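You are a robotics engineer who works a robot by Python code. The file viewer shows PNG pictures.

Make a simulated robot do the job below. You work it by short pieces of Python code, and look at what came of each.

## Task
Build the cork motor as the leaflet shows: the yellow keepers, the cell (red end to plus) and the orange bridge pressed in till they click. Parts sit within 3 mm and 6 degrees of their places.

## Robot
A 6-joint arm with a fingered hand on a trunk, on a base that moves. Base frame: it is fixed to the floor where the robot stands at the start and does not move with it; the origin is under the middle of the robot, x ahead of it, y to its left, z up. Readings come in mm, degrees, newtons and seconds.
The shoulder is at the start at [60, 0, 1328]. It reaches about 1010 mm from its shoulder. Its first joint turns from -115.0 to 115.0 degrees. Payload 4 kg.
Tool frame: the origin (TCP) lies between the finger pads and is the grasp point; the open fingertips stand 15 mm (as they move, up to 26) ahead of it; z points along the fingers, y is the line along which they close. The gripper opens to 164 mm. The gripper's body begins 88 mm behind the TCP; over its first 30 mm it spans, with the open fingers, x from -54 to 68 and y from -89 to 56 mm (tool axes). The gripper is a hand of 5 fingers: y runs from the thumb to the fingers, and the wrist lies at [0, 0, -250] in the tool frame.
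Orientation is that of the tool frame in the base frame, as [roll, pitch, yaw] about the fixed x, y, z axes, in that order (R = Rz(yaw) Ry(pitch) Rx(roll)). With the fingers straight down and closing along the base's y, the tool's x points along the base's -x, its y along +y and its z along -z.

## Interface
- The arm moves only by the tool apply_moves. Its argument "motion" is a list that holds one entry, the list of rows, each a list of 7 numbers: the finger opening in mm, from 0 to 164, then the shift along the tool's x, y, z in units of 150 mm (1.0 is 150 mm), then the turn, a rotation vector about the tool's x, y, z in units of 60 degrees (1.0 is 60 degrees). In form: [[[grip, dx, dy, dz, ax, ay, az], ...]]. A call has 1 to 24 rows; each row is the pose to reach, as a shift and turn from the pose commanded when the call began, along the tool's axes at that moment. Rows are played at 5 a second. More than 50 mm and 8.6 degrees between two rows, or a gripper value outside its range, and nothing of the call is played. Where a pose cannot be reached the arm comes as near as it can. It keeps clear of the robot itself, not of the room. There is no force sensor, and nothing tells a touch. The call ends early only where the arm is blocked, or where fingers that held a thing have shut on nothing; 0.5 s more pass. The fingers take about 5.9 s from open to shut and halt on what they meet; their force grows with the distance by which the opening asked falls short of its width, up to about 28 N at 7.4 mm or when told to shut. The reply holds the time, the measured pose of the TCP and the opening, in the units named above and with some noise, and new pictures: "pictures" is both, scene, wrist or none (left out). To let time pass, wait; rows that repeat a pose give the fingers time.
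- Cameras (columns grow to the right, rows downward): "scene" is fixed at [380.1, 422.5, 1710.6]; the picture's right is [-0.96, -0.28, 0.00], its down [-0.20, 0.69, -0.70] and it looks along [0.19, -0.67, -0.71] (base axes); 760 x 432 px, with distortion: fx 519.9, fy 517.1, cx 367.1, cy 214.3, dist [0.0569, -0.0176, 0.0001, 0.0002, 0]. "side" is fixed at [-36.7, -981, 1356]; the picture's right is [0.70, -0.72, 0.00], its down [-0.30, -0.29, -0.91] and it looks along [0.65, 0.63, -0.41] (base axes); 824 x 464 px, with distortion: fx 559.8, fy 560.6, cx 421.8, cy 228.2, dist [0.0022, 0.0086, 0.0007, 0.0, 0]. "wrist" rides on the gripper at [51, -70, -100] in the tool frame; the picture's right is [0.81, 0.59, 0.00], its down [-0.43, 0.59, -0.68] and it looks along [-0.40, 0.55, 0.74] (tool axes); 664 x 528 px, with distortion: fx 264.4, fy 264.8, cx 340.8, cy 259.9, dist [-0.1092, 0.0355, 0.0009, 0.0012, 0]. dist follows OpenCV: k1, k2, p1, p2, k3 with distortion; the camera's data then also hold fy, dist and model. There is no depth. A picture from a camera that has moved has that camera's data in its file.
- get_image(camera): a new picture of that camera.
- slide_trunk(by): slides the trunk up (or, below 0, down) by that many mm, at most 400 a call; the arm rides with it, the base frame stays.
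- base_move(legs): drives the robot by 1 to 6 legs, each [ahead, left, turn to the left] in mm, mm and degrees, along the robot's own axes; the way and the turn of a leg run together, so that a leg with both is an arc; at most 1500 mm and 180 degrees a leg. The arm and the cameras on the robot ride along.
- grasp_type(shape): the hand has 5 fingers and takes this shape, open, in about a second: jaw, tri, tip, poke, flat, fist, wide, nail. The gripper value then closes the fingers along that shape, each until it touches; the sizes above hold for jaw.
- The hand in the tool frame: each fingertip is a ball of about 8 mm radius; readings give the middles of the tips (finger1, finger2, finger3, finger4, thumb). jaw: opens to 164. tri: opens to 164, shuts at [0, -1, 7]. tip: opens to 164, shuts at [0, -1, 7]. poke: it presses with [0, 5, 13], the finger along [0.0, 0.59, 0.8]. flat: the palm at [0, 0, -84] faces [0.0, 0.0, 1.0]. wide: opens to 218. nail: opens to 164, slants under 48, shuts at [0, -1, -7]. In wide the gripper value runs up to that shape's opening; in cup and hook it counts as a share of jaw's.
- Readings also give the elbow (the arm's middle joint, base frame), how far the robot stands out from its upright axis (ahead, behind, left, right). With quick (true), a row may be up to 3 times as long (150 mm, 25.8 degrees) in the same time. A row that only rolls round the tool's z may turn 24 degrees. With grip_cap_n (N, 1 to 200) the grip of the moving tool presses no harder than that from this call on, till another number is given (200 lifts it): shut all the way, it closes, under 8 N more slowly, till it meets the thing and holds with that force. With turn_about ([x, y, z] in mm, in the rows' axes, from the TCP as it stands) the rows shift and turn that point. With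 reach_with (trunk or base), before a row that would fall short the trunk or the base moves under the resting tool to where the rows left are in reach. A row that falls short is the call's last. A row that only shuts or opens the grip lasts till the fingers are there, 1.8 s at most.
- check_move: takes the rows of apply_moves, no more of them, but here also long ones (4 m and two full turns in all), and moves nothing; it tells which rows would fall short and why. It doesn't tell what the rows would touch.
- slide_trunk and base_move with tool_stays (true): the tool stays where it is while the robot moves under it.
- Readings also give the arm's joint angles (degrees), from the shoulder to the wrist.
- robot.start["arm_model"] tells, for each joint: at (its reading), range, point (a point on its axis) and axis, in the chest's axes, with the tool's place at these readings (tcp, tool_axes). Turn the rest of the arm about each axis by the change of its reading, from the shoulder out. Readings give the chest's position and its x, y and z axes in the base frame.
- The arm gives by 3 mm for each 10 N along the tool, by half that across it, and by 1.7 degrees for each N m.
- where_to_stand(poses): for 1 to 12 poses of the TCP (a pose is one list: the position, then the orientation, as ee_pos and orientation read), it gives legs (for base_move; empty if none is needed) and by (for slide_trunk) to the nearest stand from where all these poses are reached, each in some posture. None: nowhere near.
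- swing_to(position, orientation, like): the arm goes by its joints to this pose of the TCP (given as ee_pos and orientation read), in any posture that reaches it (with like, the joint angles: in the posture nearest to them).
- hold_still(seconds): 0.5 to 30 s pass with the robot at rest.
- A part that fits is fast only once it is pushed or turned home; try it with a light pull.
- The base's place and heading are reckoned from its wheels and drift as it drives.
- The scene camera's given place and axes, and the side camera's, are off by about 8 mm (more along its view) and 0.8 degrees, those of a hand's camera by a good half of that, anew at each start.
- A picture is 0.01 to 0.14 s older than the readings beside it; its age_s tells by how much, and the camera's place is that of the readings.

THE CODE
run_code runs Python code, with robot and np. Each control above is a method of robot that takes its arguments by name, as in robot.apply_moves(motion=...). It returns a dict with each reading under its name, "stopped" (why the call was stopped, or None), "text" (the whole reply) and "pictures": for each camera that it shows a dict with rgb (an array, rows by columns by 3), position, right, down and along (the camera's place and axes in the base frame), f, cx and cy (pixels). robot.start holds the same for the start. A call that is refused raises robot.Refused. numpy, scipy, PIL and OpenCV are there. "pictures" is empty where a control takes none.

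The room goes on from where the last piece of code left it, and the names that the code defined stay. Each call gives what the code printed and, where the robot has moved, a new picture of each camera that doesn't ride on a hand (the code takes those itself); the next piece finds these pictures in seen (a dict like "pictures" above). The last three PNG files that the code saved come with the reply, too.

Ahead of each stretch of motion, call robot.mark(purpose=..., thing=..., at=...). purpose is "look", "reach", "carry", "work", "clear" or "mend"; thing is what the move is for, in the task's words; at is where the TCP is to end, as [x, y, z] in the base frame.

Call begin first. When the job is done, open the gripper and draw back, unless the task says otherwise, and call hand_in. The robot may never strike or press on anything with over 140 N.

Request:
begin()

```text
The code runs in /workdir/runs/start0.
t: 0.0
ee_pos: [160.5, -437.6, 1126.9]
orientation: [179.9, 0.0, 180.0]
opening: 164.0
shape: jaw
fingertips: [[84.8, -28.3, 6.6], [52.2, 72.8, 6.9], [-53.6, 72.9, 8.1], [-85.0, -28.8, 7.5], [-0.4, -90.0, 6.4]]
joint angles: [77.1, 18.3, 0.0, 119.5, 0.0, 42.3, -167.1]
elbow: [94.4, -143.2, 1651.7]
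trunk travel left (down, up): [-856.0, 134.0]
robot x, y, heading: [-1.2, 1.9, 0.3]
stands out: [308.0, 308.0, 308.0, 537.0]
chest position: [0.7, -1.0, 1326.2]
chest axes: [[1.0, 0.0, 0.0], [0.0, 1.0, 0.0007], [0.0, -0.0007, 1.0]]
at 0 s; pictures: scene, side
```

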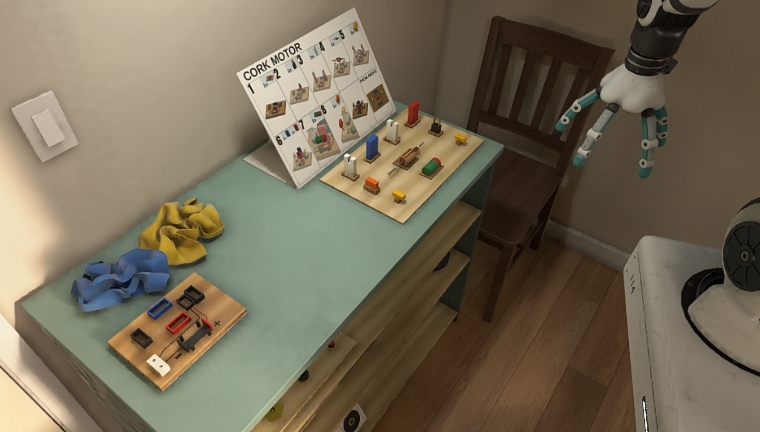

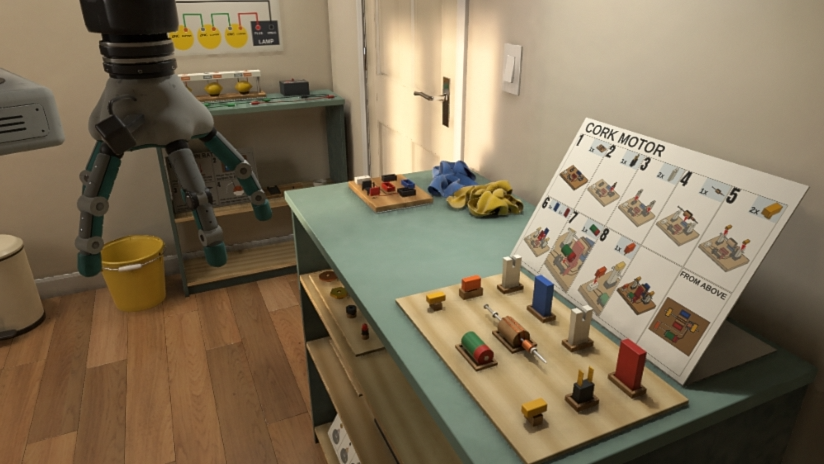

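```python
from PIL import Image
import cv2
print(robot.start.keys())
print(robot.start['text'])
print(robot.start['arm_model'])
P={}
for c in ['scene','side','wrist']:
    r=robot.get_image(camera=c)
    P[c]=r['pictures'][c]
    print(c,{k:v for k,v in P[c].items() if k!='rgb'})
def crop(p,box,s,name):
    im=Image.fromarray(p['rgb'] if isinstance(p,dict) else p).crop(box)
    im=im.resize((int(im.width*s),int(im.height*s)),Image.LANCZOS); im.save(name)
crop(P['side'],(500,100,824,400),4,'a.png')
crop(P['scene'],(220,0,420,200),6,'b.png')
Image.fromarray(P['wrist']['rgb']).save('c.png')
```

```text
dict_keys(['stopped', 'text', 't', 'ee_pos', 'orientation', 'opening', 'shape', 'fingertips', 'joint angles', 'elbow', 'trunk travel left (down, up)', 'robot x, y, heading', 'stands out', 'chest position', 'chest axes', 'pictures', 'arm_model'])
t: 0.0
ee_pos: [160.5, -437.6, 1126.9]
orientation: [179.9, 0.0, 180.0]
opening: 164.0
shape: jaw
fingertips: [[84.8, -28.3, 6.6], [52.2, 72.8, 6.9], [-53.6, 72.9, 8.1], [-85.0, -28.8, 7.5], [-0.4, -90.0, 6.4]]
joint angles: [77.1, 18.3, 0.0, 119.5, 0.0, 42.3, -167.1]
elbow: [94.4, -143.2, 1651.7]
trunk travel left (down, up): [-856.0, 134.0]
robot x, y, heading: [-1.2, 1.9, 0.3]
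stands out: [308.0, 308.0, 308.0, 537.0]
chest position: [0.7, -1.0, 1326.2]
chest axes: [[1.0, 0.0, 0.0], [0.0, 1.0, 0.0007], [0.0, -0.0007, 1.0]]
{'at': [77.07, 18.27, 0.0, 119.48, -0.01, 42.26, -167.06], 'range': [[-112.0, 112.0], [-18.0, 155.0], [0.0, 0.0], [2.0, 147.0], [-164.0, 164.0], [-81.0, 81.0], [-172.0, 172.0]], 'point': [[60.0, 0.9, -99.7], [60.0, 1.0, 0.3], [67.4, -31.3, 100.8], [93.0, -142.6, 323.2], [118.9, -255.6, 253.7], [160.3, -435.9, 50.4], [160.3, -435.9, -19.6]], 'axis': [[0.0, -0.0007, -1.0], [0.9746, 0.2238, -0.0001], [0.0, 0.0, 0.0], [0.9746, 0.2238, -0.0001], [0.1505, -0.6559, -0.7397], [0.9746, 0.2239, -0.0002], [-0.0001, -0.0007, -1.0]], 'slides': [False, False, False, False, False, False, False], 'tcp': [160.3, -436.0, -199.6], 'tool_axes': [[-1.0, 0.0, 0.0001], [0.0, 1.0, -0.0007], [-0.0001, -0.0007, -1.0]]}
scene {'position': array([ 380.1,  422.5, 1710.6]), 'right': array([-0.9607, -0.2776,  0.    ]), 'down': array([-0.1983,  0.6861, -0.7   ]), 'along': array([ 0.1944, -0.6725, -0.7141]), 'f': 519.9, 'cx': 367.1, 'cy': 214.3, 'fy': 517.1, 'dist': array([ 0.0569, -0.0176,  0.0001,  0.0002,  0.    ]), 'model': 'radial', 'age_s': 0.103}
side {'position': array([ -36.7, -981. , 1356. ]), 'right': array([ 0.6954, -0.7186,  0.    ]), 'down': array([-0.297 , -0.2875, -0.9106]), 'along': array([ 0.6543,  0.6332, -0.4134]), 'f': 559.8, 'cx': 421.8, 'cy': 228.2, 'fy': 560.6, 'dist': array([0.0022, 0.0086, 0.0007, 0.    , 0.    ]), 'model': 'radial', 'age_s': 0.066}
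wrist {'position': array([ 109.2, -507.6, 1227.2]), 'right': array([-0.8097,  0.5868,  0.0012]), 'down': array([0.4329, 0.596 , 0.6763]), 'along': array([ 0.3961,  0.5482, -0.7366]), 'f': 264.4, 'cx': 340.8, 'cy': 259.9, 'fy': 264.8, 'dist': array([-0.1092,  0.0355,  0.0009,  0.0012,  0.    ]), 'model': 'radial', 'age_s': 0.047}
at 0 s; pictures: a.png, b.png, c.png
```

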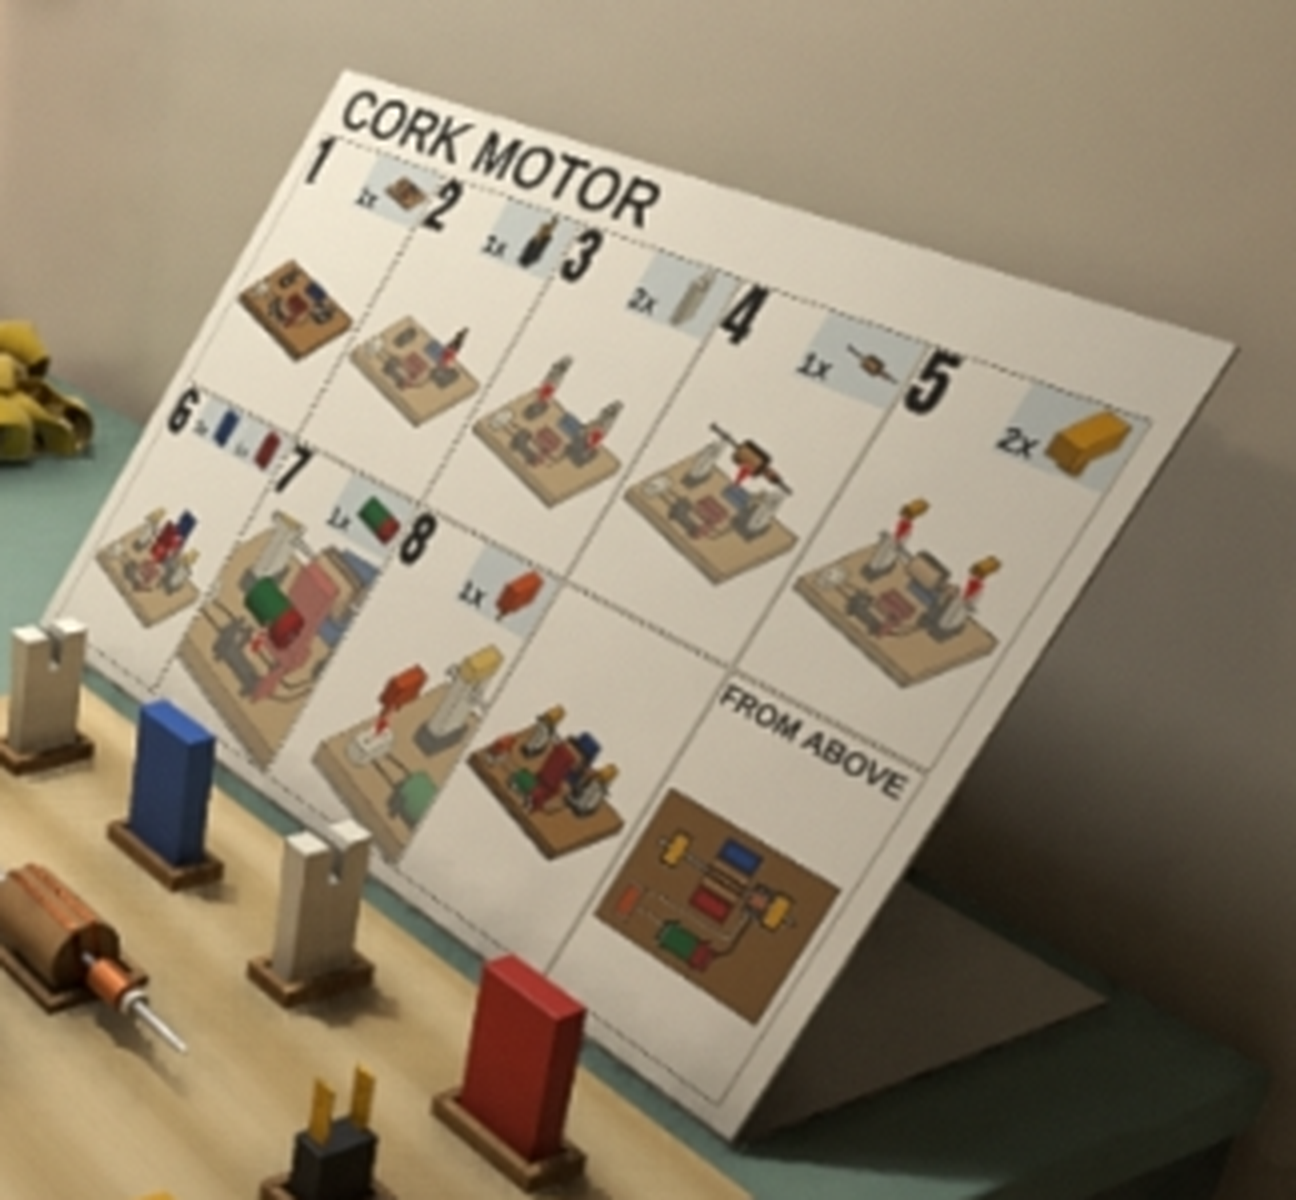

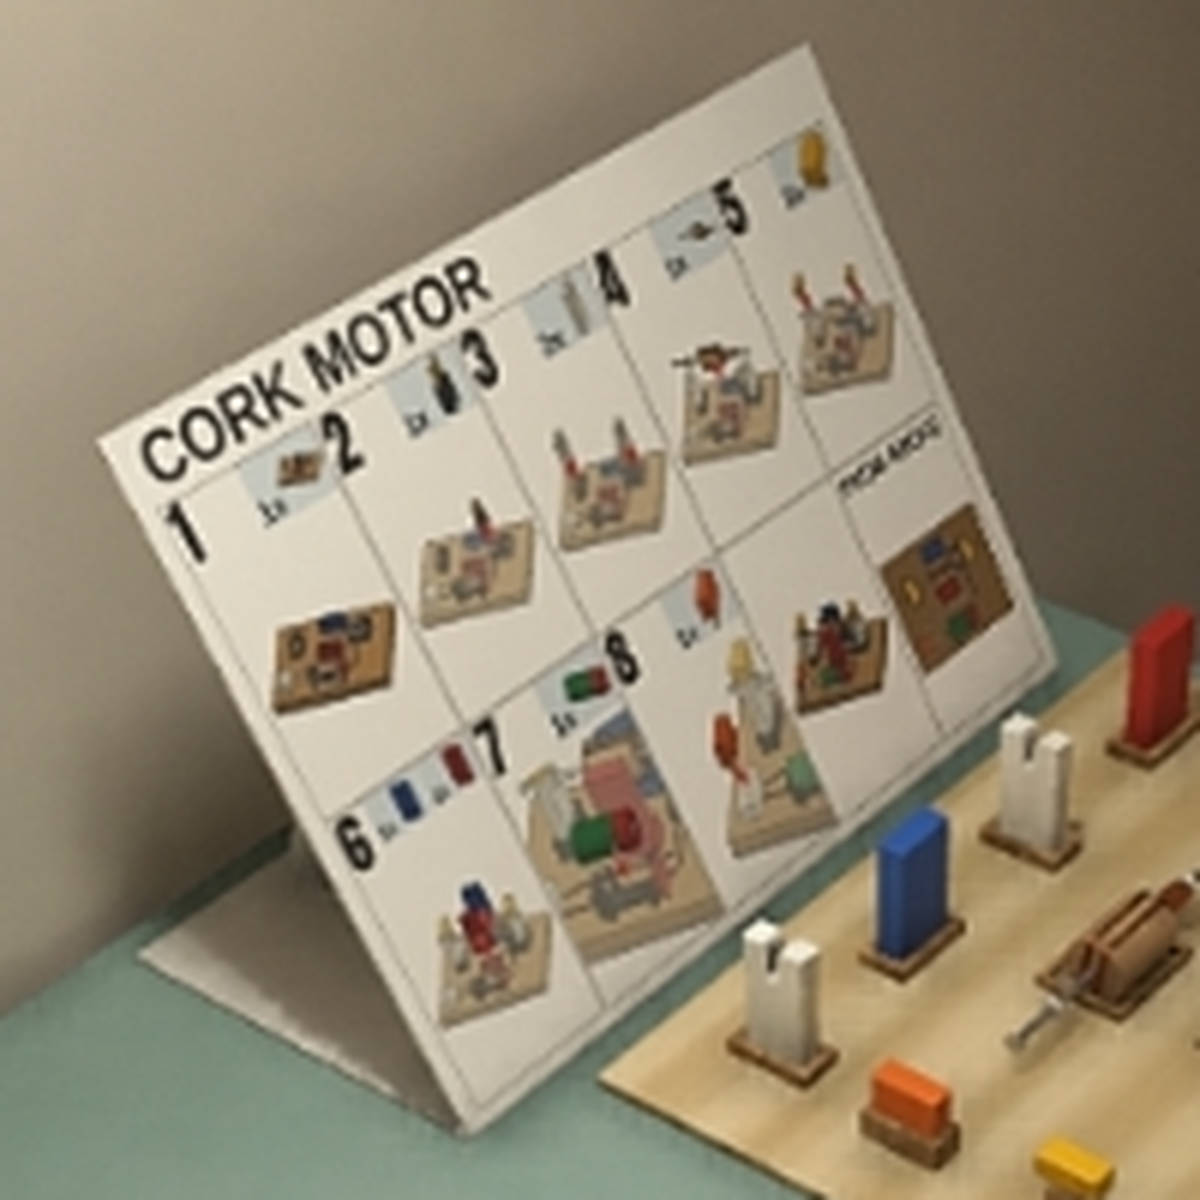

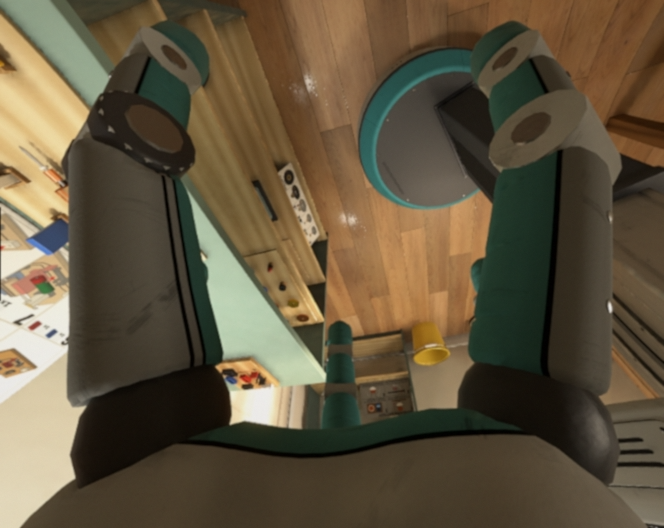

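```python
def avg(c,n=12):
    ims=[];
    for i in range(n):
        p=robot.get_image(camera=c)['pictures'][c]; ims.append(p['rgb'].astype(np.float32))
    p=dict(p); p['rgb']=np.clip(np.mean(ims,0)+0.5,0,255).astype(np.uint8); p['f32']=np.mean(ims,0)
    return p
S0=avg('scene'); D0=avg('side')
print(robot.get_image(camera='scene').get('t'))
crop(D0,(390,230,700,464),4.5,'a.png')
crop(S0,(310,85,490,230),7,'b.png')
crop(S0,(100,265,255,400),8,'c.png')
```

```text
None
at 0 s; pictures: a.png, b.png, c.png
```

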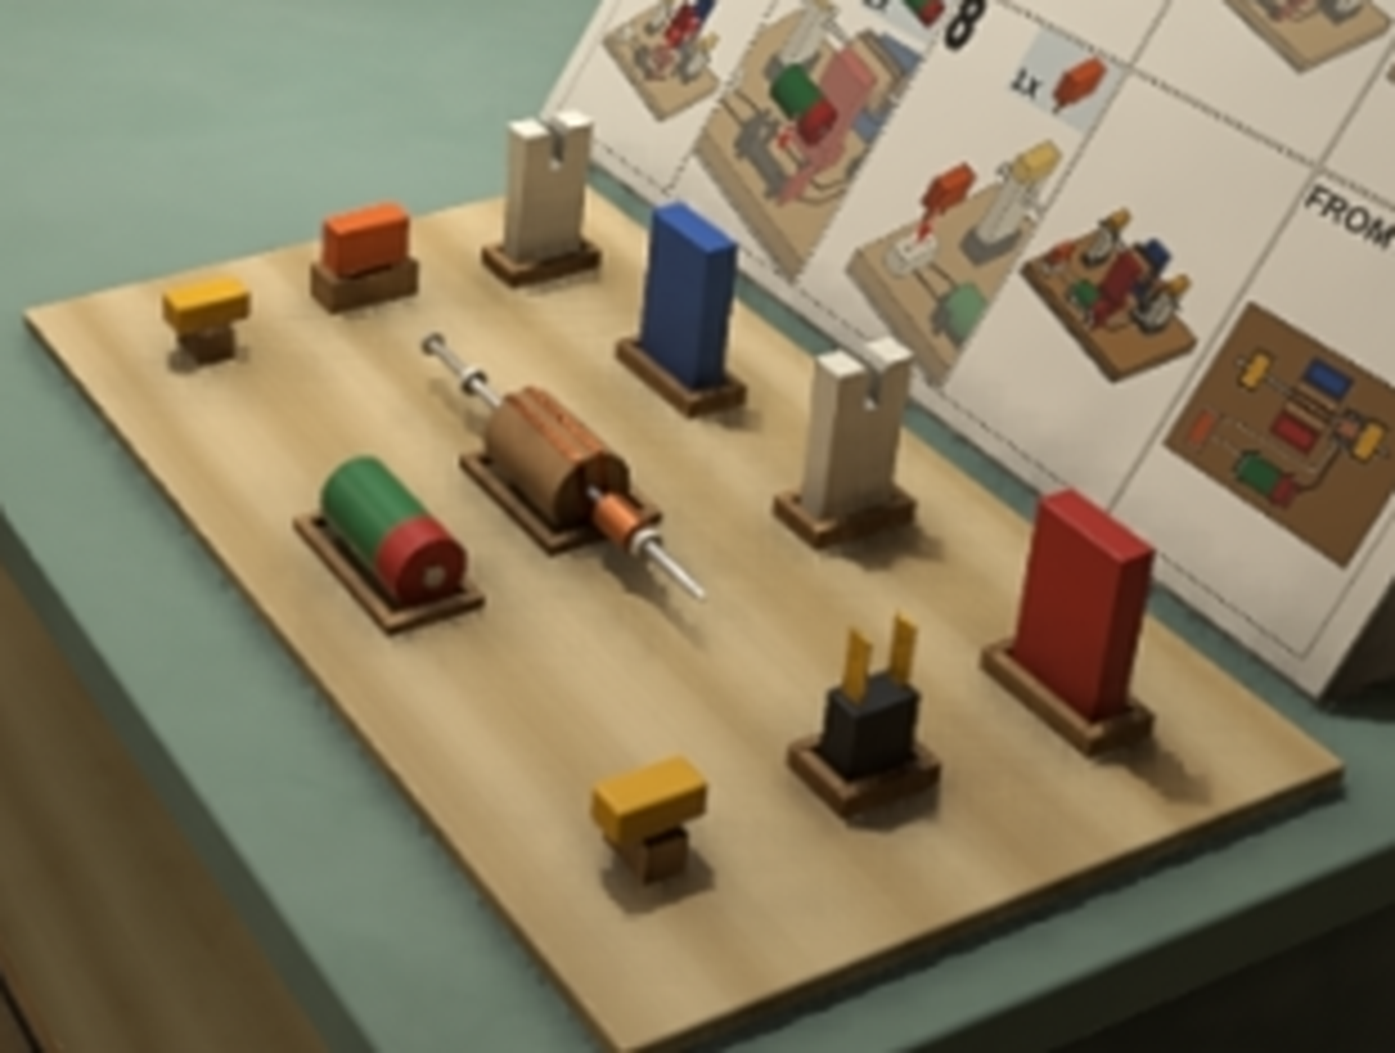

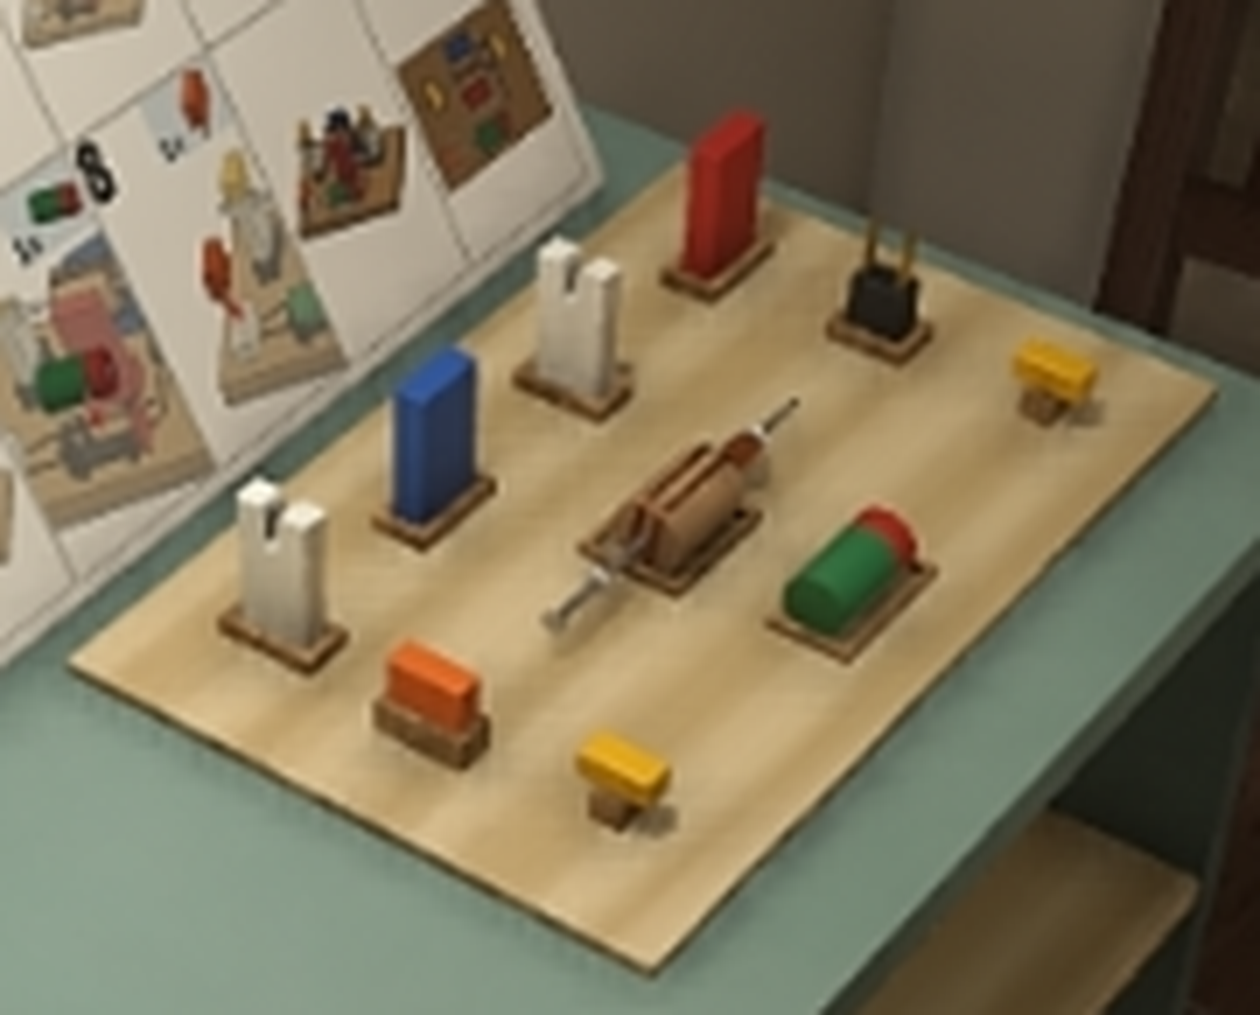

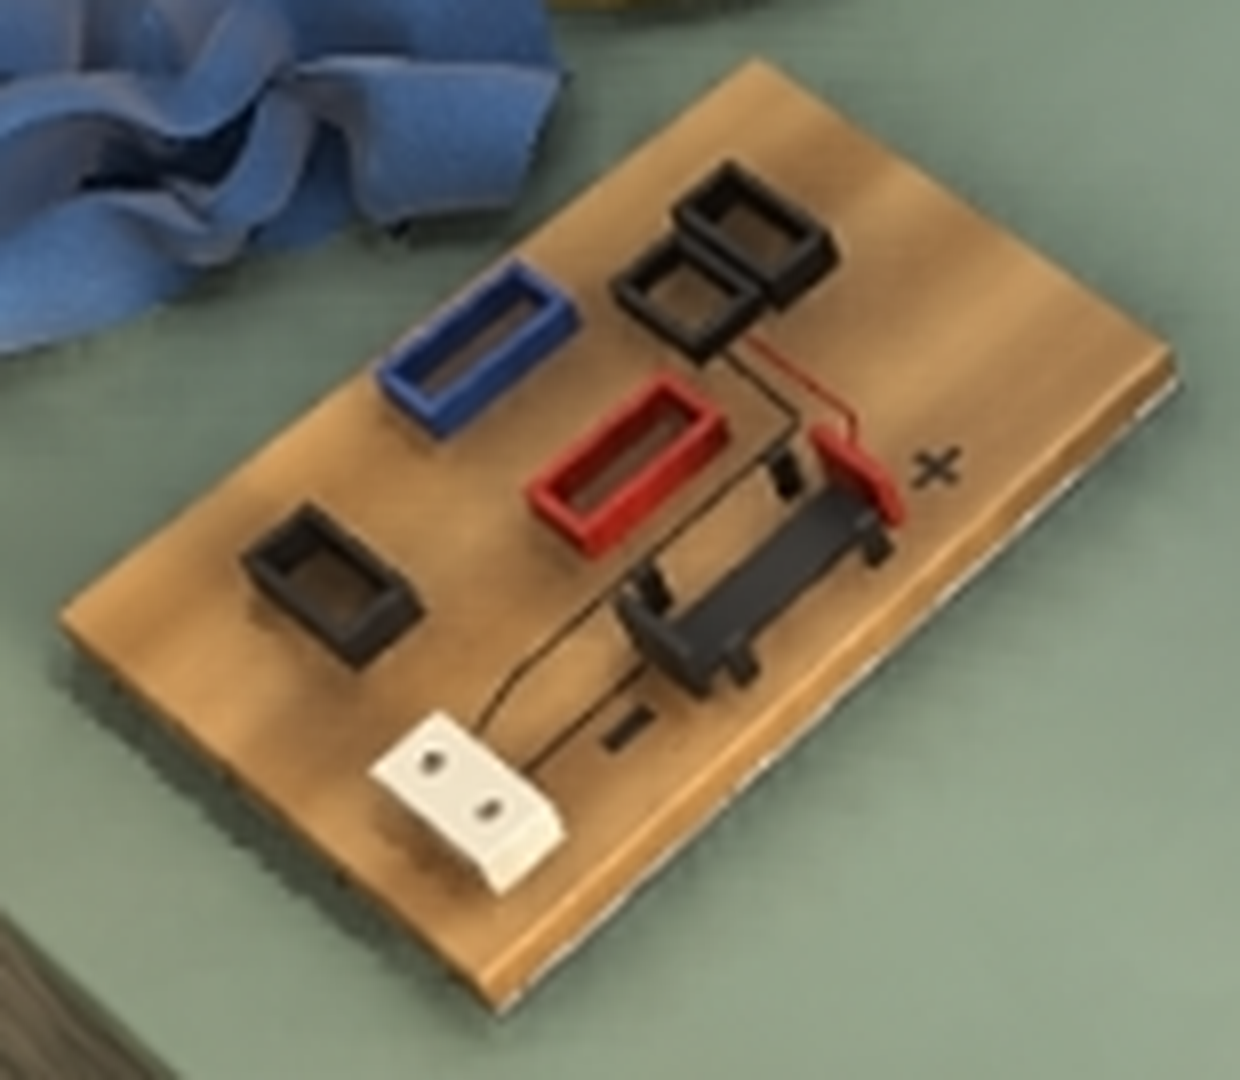

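```python
from scipy.spatial.transform import Rotation as Rot
from scipy.optimize import least_squares
from PIL import ImageDraw
np.set_printoptions(precision=2,suppress=True,linewidth=160)
def Kmat(p): return np.array([[p['f'],0,p['cx']],[0,p['fy'],p['cy']],[0,0,1.]])
def Rcam(p):
    R=np.array([p['right'],p['down'],p['along']]).T
    u,s,vt=np.linalg.svd(R); return u@vt
def ray(p,uv):
    n=cv2.undistortPointsIter(np.array(uv,float).reshape(-1,1,2),Kmat(p),np.array(p['dist'],float),None,None,(3,100,1e-10)).reshape(-1,2)
    d=np.c_[n,np.ones(len(n))]@Rcam(p).T
    d/=np.linalg.norm(d,axis=1)[:,None]
    return d[0] if np.ndim(uv)==1 else d
def proj(p,X):
    X=np.array(X,float); Xc=(X.reshape(-1,3)-p['position'])@Rcam(p)
    x=Xc[:,0]/Xc[:,2]; y=Xc[:,1]/Xc[:,2]; k1,k2,p1,p2,k3=p['dist']; r2=x*x+y*y
    f=1+k1*r2+k2*r2*r2+k3*r2**3
    u=np.c_[(x*f+2*p1*x*y+p2*(r2+2*x*x))*p['f']+p['cx'],(y*f+p1*(r2+2*y*y)+2*p2*x*y)*p['fy']+p['cy']]
    return u[0] if X.ndim==1 else u
def onz(p,uv,z):
    d=ray(p,uv); o=np.array(p['position'])
    return o+d*((z-o[2])/d[...,2])[...,None] if d.ndim>1 else o+d*(z-o[2])/d[2]
def tri(obs):
    A=np.zeros((3,3));b=np.zeros(3)
    for p,uv in obs:
        d=ray(p,uv);M=np.eye(3)-np.outer(d,d);A+=M;b+=M@p['position']
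    X=np.linalg.solve(A,b)
    return X,[proj(p,X)-np.array(uv) for p,uv in obs]
def unc(uv,box,s): return np.array([box[0]+(uv[0]+.5)/s-.5,box[1]+(uv[1]+.5)/s-.5])
dA=lambda u,v:unc((u,v),(390,230),4.5); sB=lambda u,v:unc((u,v),(310,85),7); sC=lambda u,v:unc((u,v),(100,265),8)
pairs={'trayFL':(dA(25,314),sB(652,968)),'trayBR':(dA(1343,767),sB(697,152)),
'k1':(dA(206,291),sB(624,757)),'k2':(dA(650,785),sB(1056,358)),'bridge':(dA(366,214),sB(434,666)),'postA':(dA(550,123),sB(282,503)),'blue':(dA(694,226),sB(434,373)),'postB':(dA(862,357),sB(580,262)),'red':(dA(1096,526),sB(728,135)),'tip':(dA(703,597),sB(797,402)),'head':(dA(433,346),sB(553,622))}
for k,(a,b) in pairs.items(): print(k,*tri([(D0,a),(S0,b)]))
crop(D0,(340,160,450,220),11,'a.png')
crop(D0,(640,260,740,370),11,'b.png')
crop(D0,(515,190,665,325),8,'c.png')
```

```text
trayFL [ 524.72 -379.    851.97] [array([ 1.95, -1.38]), array([1.22, 1.3 ])]
trayBR [ 615.4  -833.68  855.25] [array([ 1.95, -1.81]), array([0.58, 1.05])]
k1 [ 552.08 -446.41  878.46] [array([ 1.78, -1.4 ]), array([1.01, 1.22])]
k2 [ 449.19 -707.03  876.21] [array([ 2.3 , -1.89]), array([0.87, 1.08])]
bridge [ 622.9  -462.57  888.08] [array([ 1.45, -1.26]), array([0.81, 1.12])]
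postA [ 687.5  -498.61  915.89] [array([ 1.4 , -1.35]), array([0.73, 1.18])]
blue [ 657.1  -582.32  916.64] [array([ 1.54, -1.5 ]), array([0.7 , 1.18])]
postB [ 625.03 -666.14  914.04] [array([ 1.38, -1.33]), array([0.54, 0.93])]
red [ 590.42 -761.17  914.83] [array([ 1.58, -1.51]), array([0.51, 0.93])]
tip [ 539.26 -666.62  866.87] [array([ 1.67, -1.45]), array([0.68, 0.95])]
head [ 594.83 -518.38  867.38] [array([ 1.78, -1.52]), array([0.92, 1.24])]
at 0 s; pictures: a.png, b.png, c.png
```

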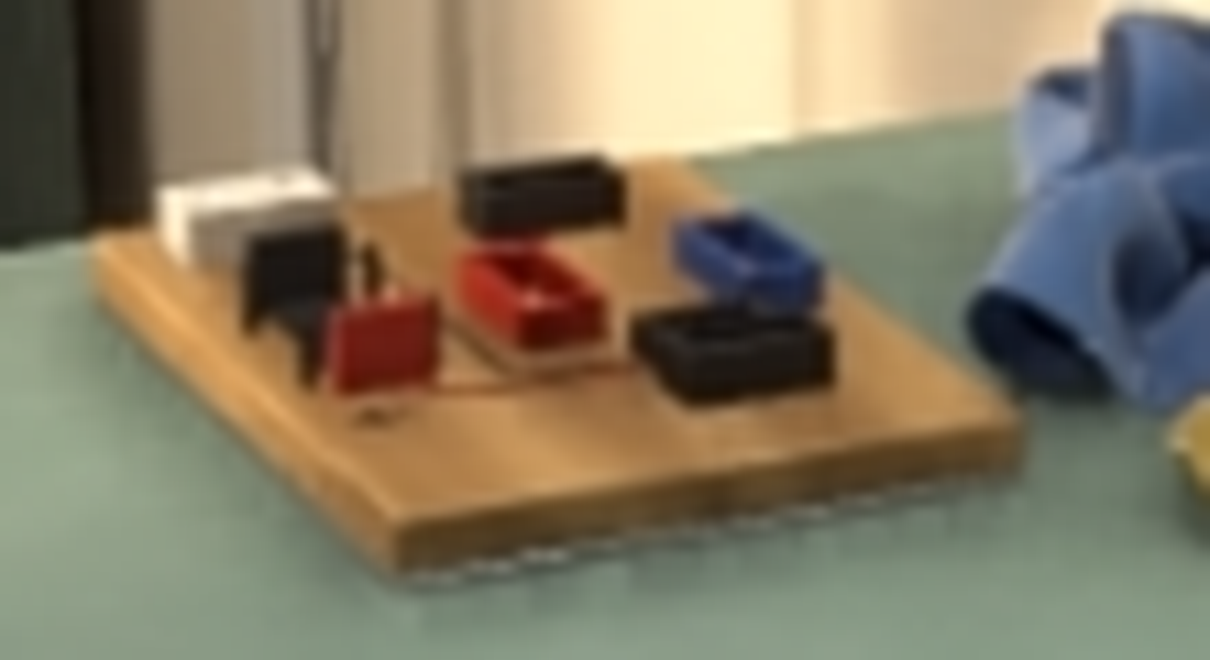

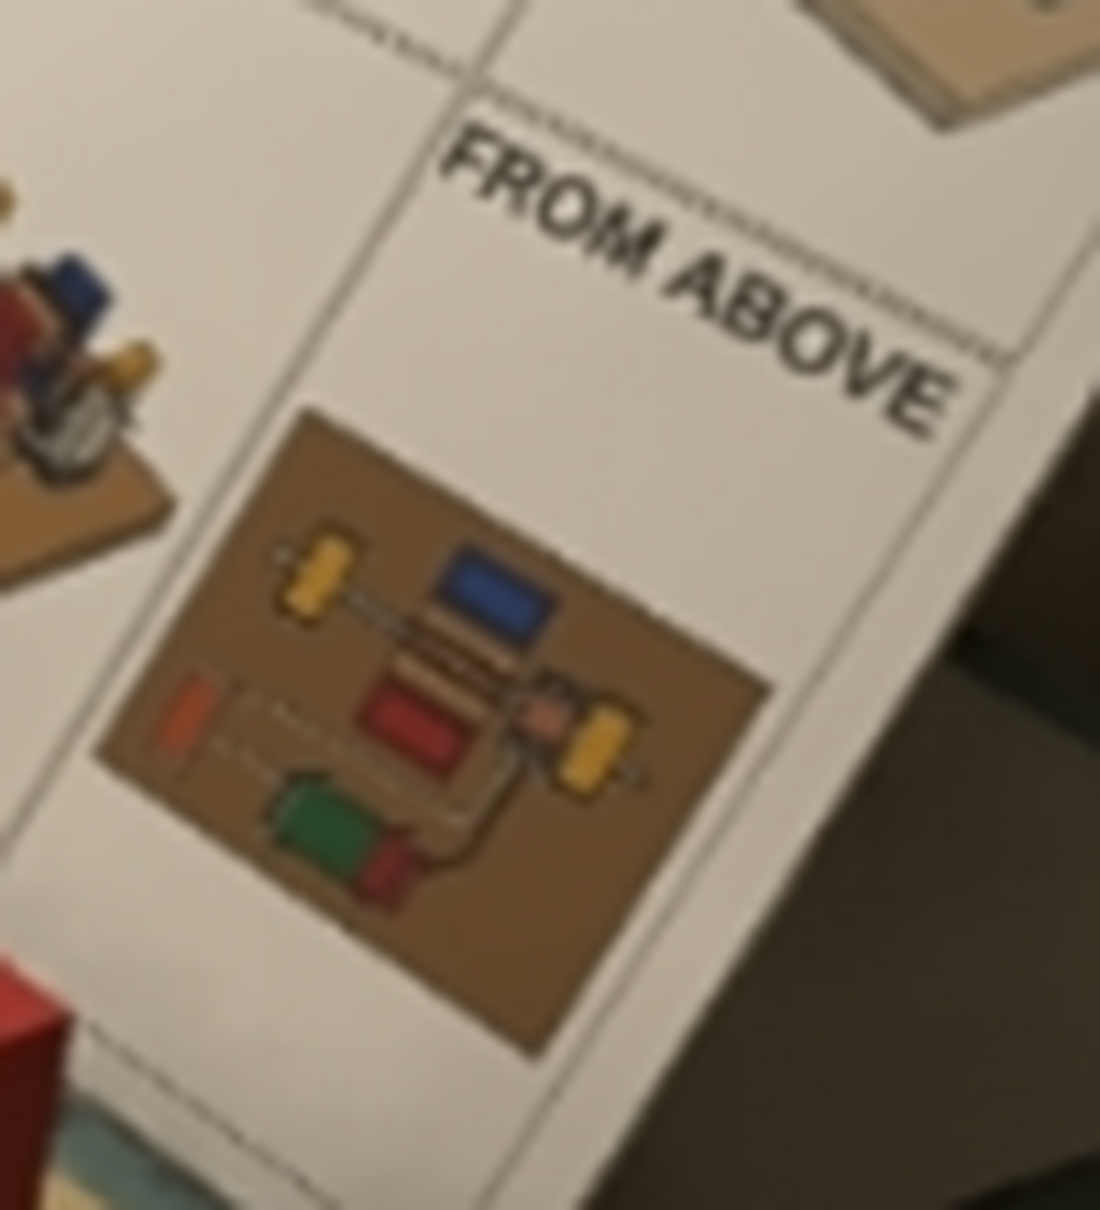

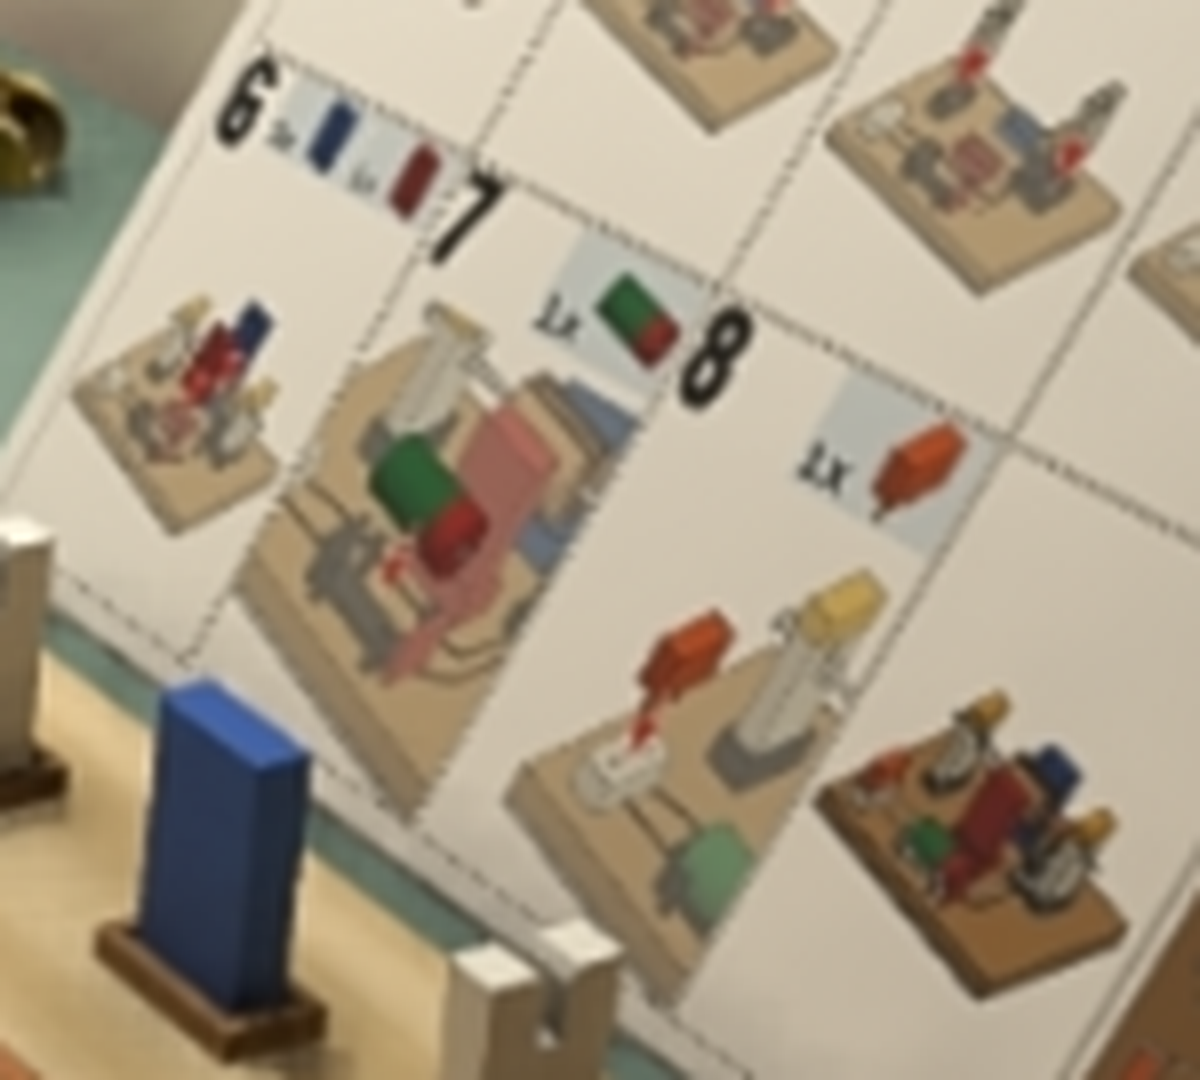

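```python
dB=lambda u,v:unc((u,v),(340,160),11)
pairs.update({'bFR':(dB(395,528),sC(1171,347)),'bBR':(dB(1022,420),sC(756,57)),'bFL':(dB(90,235),sC(482,977)),'bBL':(dB(672,157),sC(60,620)),
'leafTL':((585.8,117),(354.5,6.7)),'leafTR':((809,185.5),(235.8,73)),'leafBR':((683.5,385),(396,111))})
pairs['leafTL']=((585.8,117),(235.8,73)); pairs['leafTR']=((809,185.5),(354.5,6.7))
for k in ['bFR','bBR','bFL','bBL','leafTL','leafTR','leafBR']:
    a,b=pairs[k]; print(k,*tri([(D0,a),(S0,b)]))
for n,uv in {'tabFR':(504,146),'tabF':(251,430),'tabBL':(20,303),'leafBL':(297,189)}.items(): print(n,onz(S0,uv,848))
print(onz(D0,(284,193),848))
for n,uv in {'sockL':(322,572),'sockR':(750,221),'brush':(688,287),'red':(625,457),'blue':(474,340),'h1':(432,763),'h2':(488,809)}.items(): print(n,onz(S0,sC(*uv),872))
crop(D0,(60,0,300,300),4,'a.png')
crop(S0,(540,0,720,190),6,'b.png')
W0=avg('wrist',6)
im=Image.fromarray(W0['rgb']).resize((1328,1056),Image.LANCZOS); im.save('c.png')
```

```text
bFR [760.76 -63.61 862.16] [array([ 1.51, -1.2 ]), array([1.46, 1.8 ])]
bBR [ 900.41 -115.23  862.18] [array([ 1.46, -1.38]), array([1.39, 1.95])]
bFL [829.53 122.51 864.31] [array([ 1.44, -1.11]), array([1.78, 2.16])]
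bBL [970.76  70.61 861.12] [array([ 1.01, -0.93]), array([1.25, 1.65])]
leafTL [ 935.23 -473.95 1112.  ] [array([ 0.87, -1.27]), array([0.47, 1.26])]
leafTR [ 787.22 -867.55 1111.63] [array([ 0.35, -0.42]), array([0.05, 0.25])]
leafBR [ 650.17 -815.05  846.48] [array([ 0.99, -0.92]), array([0.3 , 0.56])]
tabFR [ 336.68 -735.86  848.  ]
tabF [659.43 140.09 848.  ]
tabBL [1198.26   32.5   848.  ]
leafBL [ 803.13 -425.77  848.  ]
[679.04 200.17 848.  ]
sockL [918.59  46.6  872.  ]
sockR [875.38 -66.78 872.  ]
brush [879.78 -45.32 872.  ]
red [869.1    1.25 872.  ]
blue [920.45 -18.09 872.  ]
h1 [868.16  81.95 872.  ]
h2 [850.43  88.39 872.  ]
at 0 s; pictures: a.png, b.png, c.png
```

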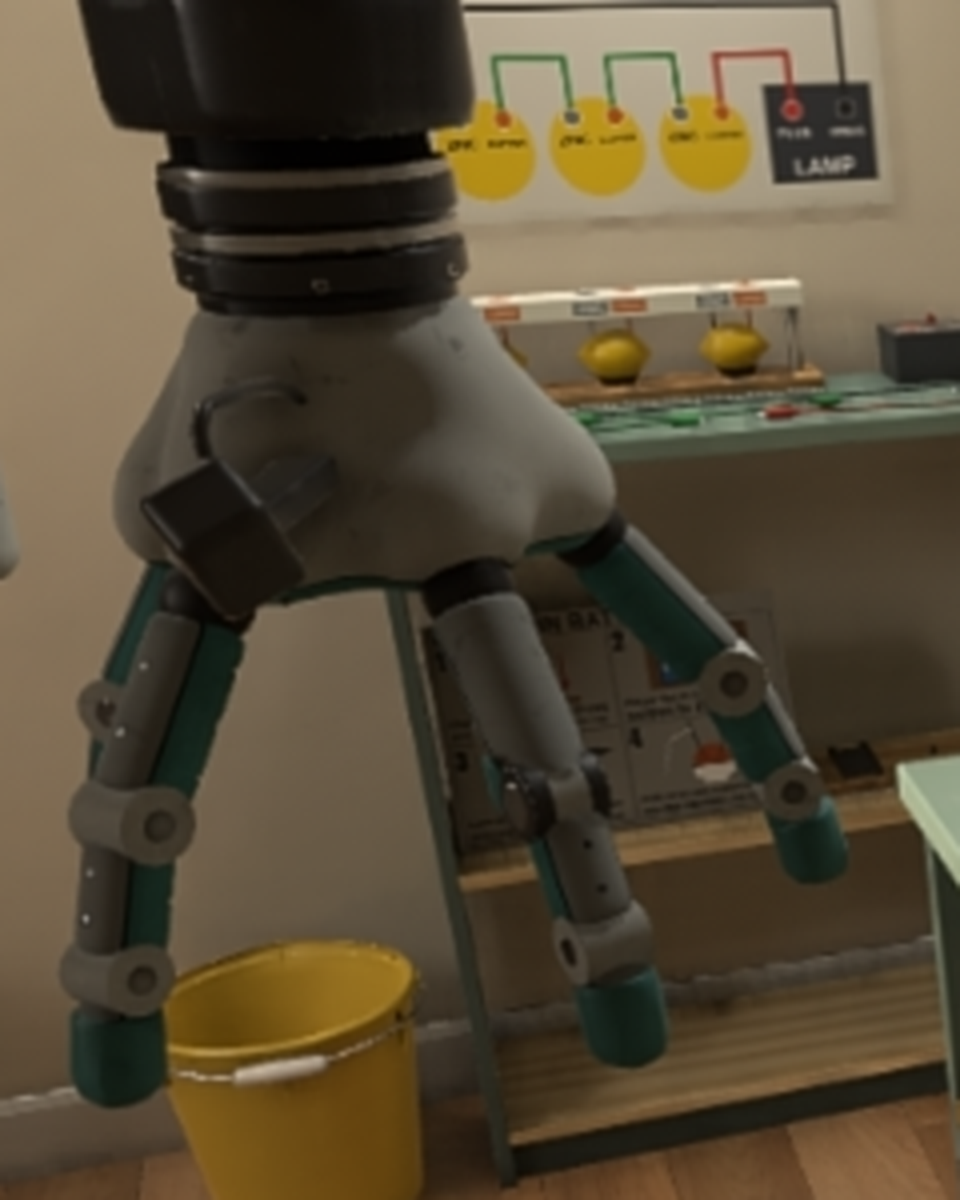

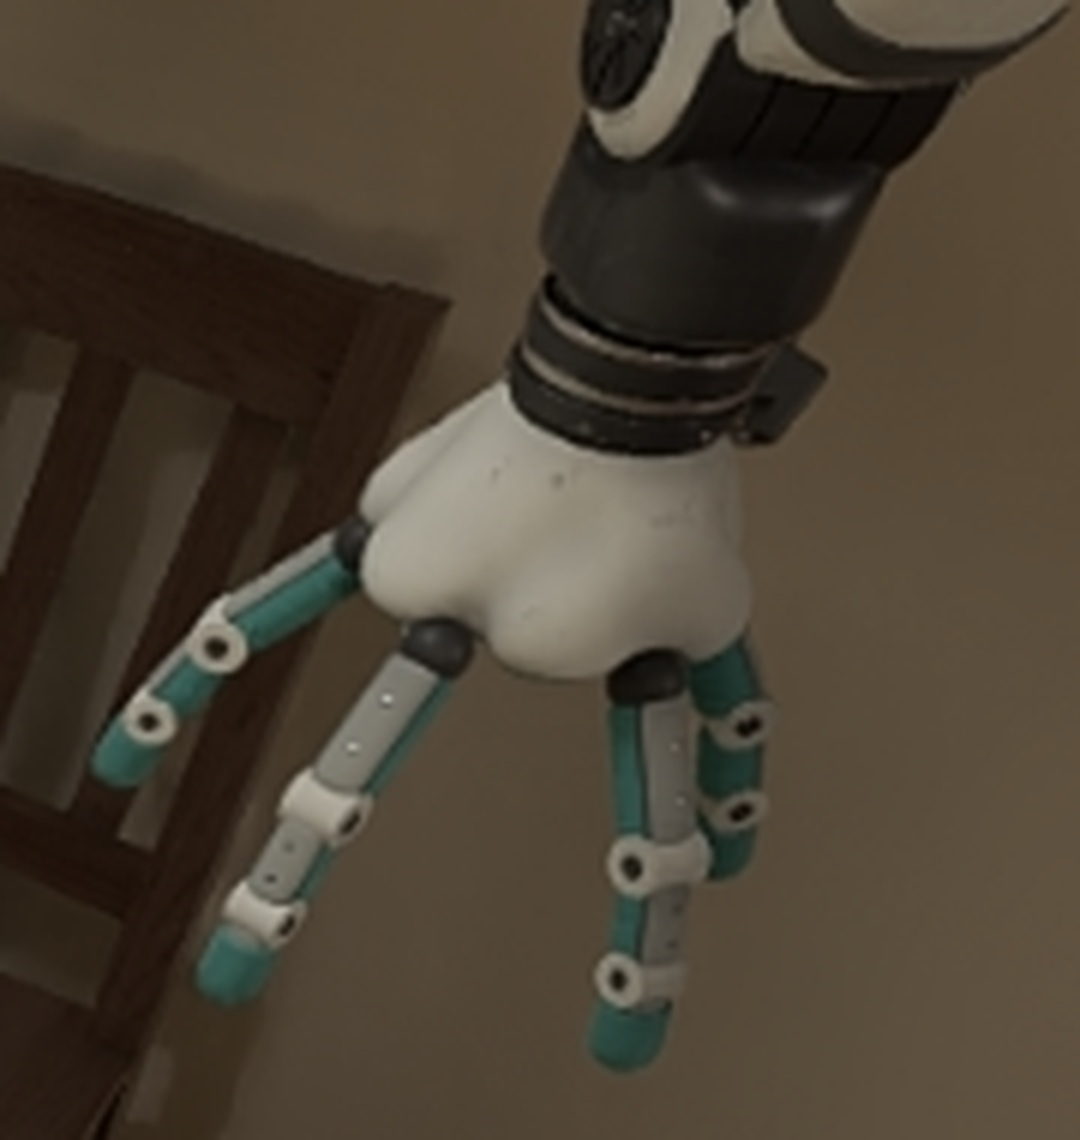

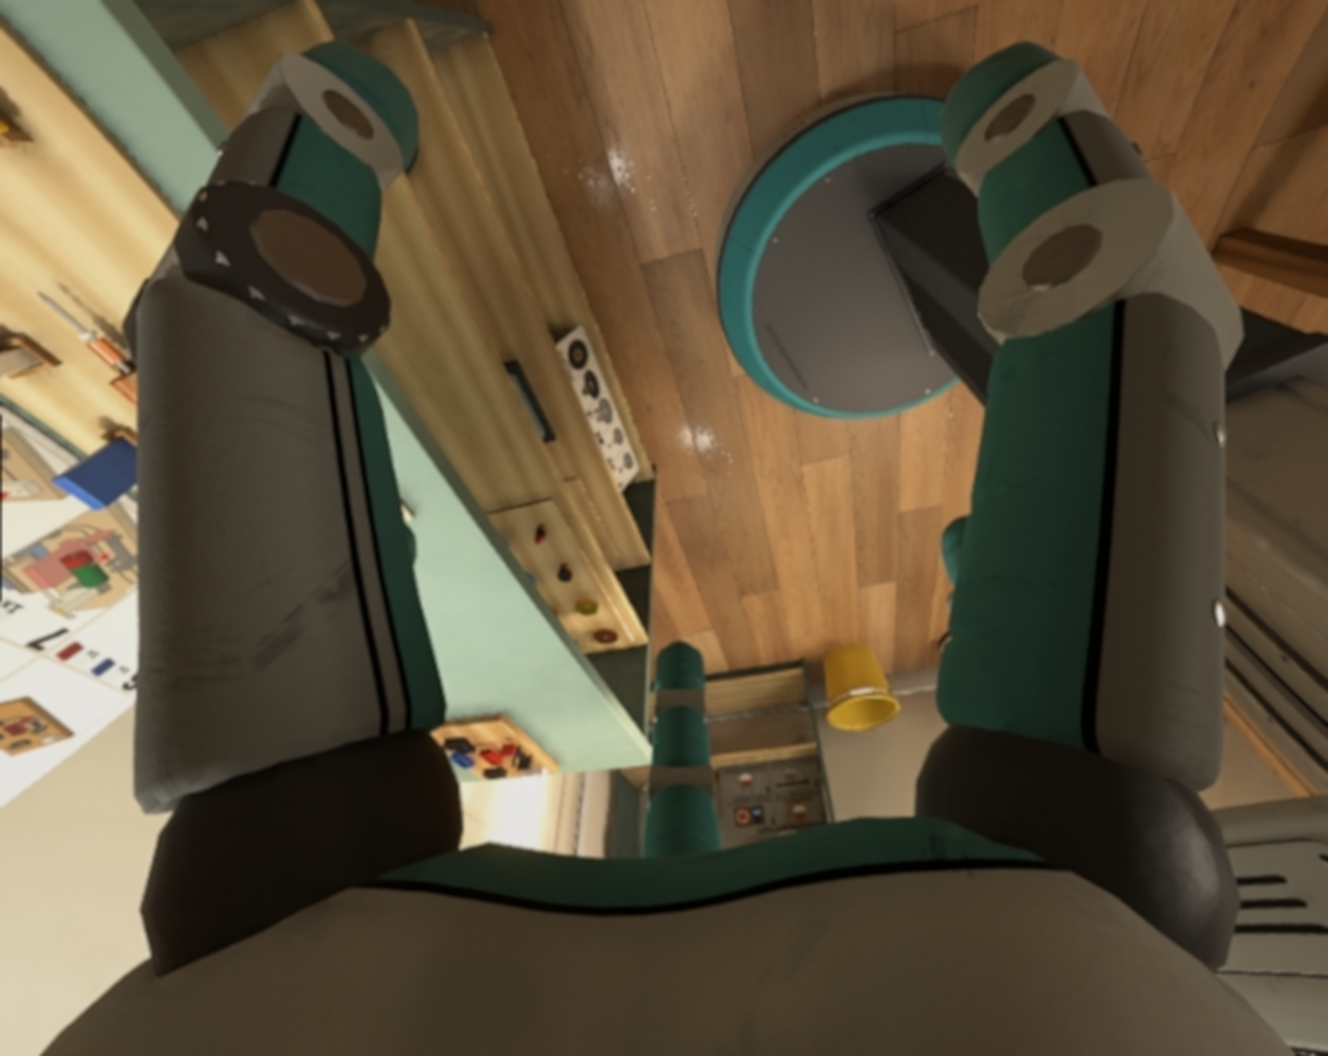

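```python
import time
for i in range(5):
    r=robot.get_image(camera='wrist'); p=r['pictures']['wrist']; print(p['position'],p['right']*100,p['along']*100,p['age_s'])
print(r.keys(), r['text'])
th=np.radians(-20.2); RT=Rot.from_euler('z',th).as_matrix()
def T2B(p): return RT@np.array(p,float)
def B2T(p): return np.array(p,float)@RT
for k,(a,b) in pairs.items(): print(k,B2T(tri([(D0,a),(S0,b)])[0]))
poses=[list(T2B((816,-510,905)))+[180,0,180-110.2],list(T2B((846,361,915)))+[180,0,180-20.2],list(T2B((846,361,1020)))+[180,0,180-20.2],list(T2B((870,300,915)))+[180,0,180-110.2],list(T2B((665,-508,880)))+[180,0,180-20.2]]
print(robot.where_to_stand(poses=[[float(x) for x in p] for p in poses])['text'])
print(B2T(onz(S0,(456,316),0)), B2T(onz(S0,(504,146),848)))
import os; print(os.cpu_count())
```

```text
[ 109.2 -507.6 1227.2] [-80.97  58.68   0.12] [ 39.61  54.82 -73.66] 0.047
[ 109.2 -507.6 1227.2] [-80.97  58.68   0.12] [ 39.61  54.82 -73.66] 0.047
[ 109.2 -507.6 1227.2] [-80.97  58.68   0.12] [ 39.61  54.82 -73.66] 0.047
[ 109.2 -507.6 1227.2] [-80.97  58.68   0.12] [ 39.61  54.82 -73.66] 0.047
[ 109.2 -507.6 1227.2] [-80.97  58.68   0.12] [ 39.61  54.82 -73.66] 0.047
dict_keys(['stopped', 'text', 'taken', 'pictures']) taken
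trayFL [ 623.32 -174.5   851.97]
trayBR [ 865.42 -569.9   855.25]
k1 [ 672.26 -228.32  878.46]
k2 [ 665.7  -508.44  876.21]
bridge [ 744.31 -219.03  888.08]
postA [ 817.38 -230.56  915.89]
blue [ 817.75 -319.61  916.64]
postB [ 816.61 -409.35  914.04]
red [ 816.94 -510.48  914.83]
tip [ 736.27 -439.42  866.87]
head [ 737.24 -281.1   867.38]
bFR [735.94 202.99 862.16]
bBR [884.82 202.76 862.18]
bFL [736.21 401.41 864.31]
bBL [886.67 401.47 861.12]
leafTL [1041.36 -121.87 1112.  ]
leafTR [1038.36 -542.37 1111.63]
leafBR [ 891.62 -540.42  846.48]
legs: [[225.0, -75.0, 0.0], [0.0, 0.0, -60.0]]
by: -100.0
[ 601.7  -581.79    0.  ] [ 570.07 -574.35  848.  ]
2
at 0 s; pictures: scene, side
```

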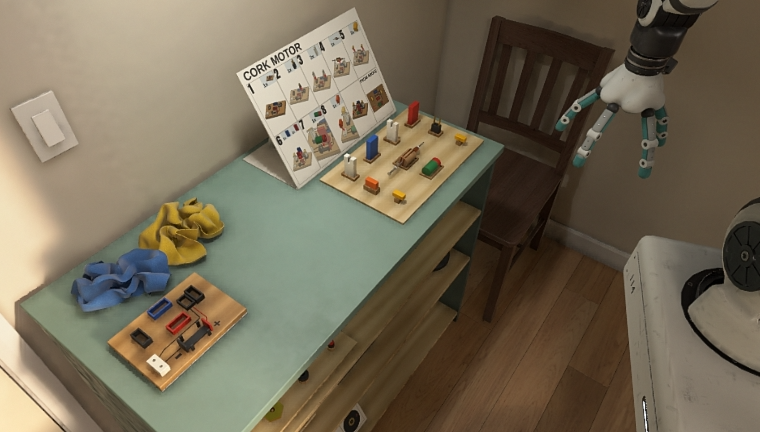

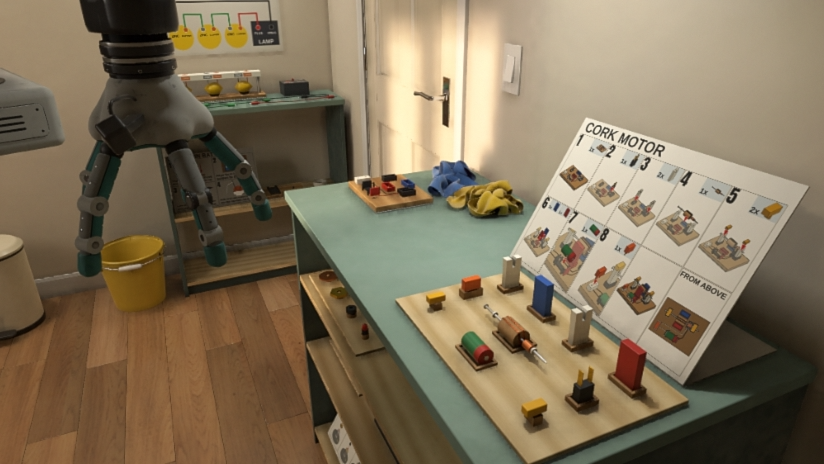

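```python
robot.mark(purpose='reach',thing='brush block',at=[338,-591,1127])
r=robot.base_move(legs=[[178,-154,0]]); print(r['text'])
r1=r
r=robot.grasp_type(shape='tip'); print(r['text'])
W1=avg('wrist',6); Image.fromarray(W1['rgb']).save('c.png'); print(W1['position'])
```

```text
t: 2.1
ee_pos: [339.7, -592.5, 1127.1]
orientation: [179.8, 0.0, 180.0]
opening: 164.0
shape: jaw
fingertips: [[84.8, -28.3, 6.6], [52.2, 72.8, 6.9], [-53.6, 72.9, 8.1], [-85.0, -28.8, 7.5], [-0.4, -90.0, 6.4]]
joint angles: [77.1, 18.2, 0.0, 119.4, 0.0, 42.4, -167.1]
elbow: [272.9, -295.3, 1652.8]
trunk travel left (down, up): [-856.0, 134.0]
robot x, y, heading: [173.7, -153.3, -0.2]
stands out: [308.0, 326.0, 308.0, 537.0]
chest position: [180.2, -156.2, 1327.8]
chest axes: [[1.0, 0.0006, -0.0003], [-0.0006, 1.0, 0.001], [0.0003, -0.001, 1.0]]
t: 3.0
ee_pos: [339.3, -592.0, 1127.2]
orientation: [179.8, 0.0, 180.0]
opening: 164.0
shape: tip
fingertips: [[112.0, -35.3, -9.9], [52.2, 72.8, 6.9], [-53.6, 72.9, 8.1], [-111.7, -36.5, -10.3], [-0.4, -90.0, 6.4]]
joint angles: [77.1, 18.2, 0.0, 119.5, 0.0, 42.3, -167.1]
elbow: [272.9, -295.3, 1652.8]
trunk travel left (down, up): [-856.0, 134.0]
robot x, y, heading: [173.8, -153.3, -0.2]
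stands out: [308.0, 326.0, 308.0, 536.0]
chest position: [179.9, -155.9, 1327.8]
chest axes: [[1.0, 0.0006, 0.0], [-0.0006, 1.0, 0.0007], [0.0, -0.0007, 1.0]]
[ 287.9 -661.3 1228.5]
at 3 s; pictures: scene, side, c.png
```

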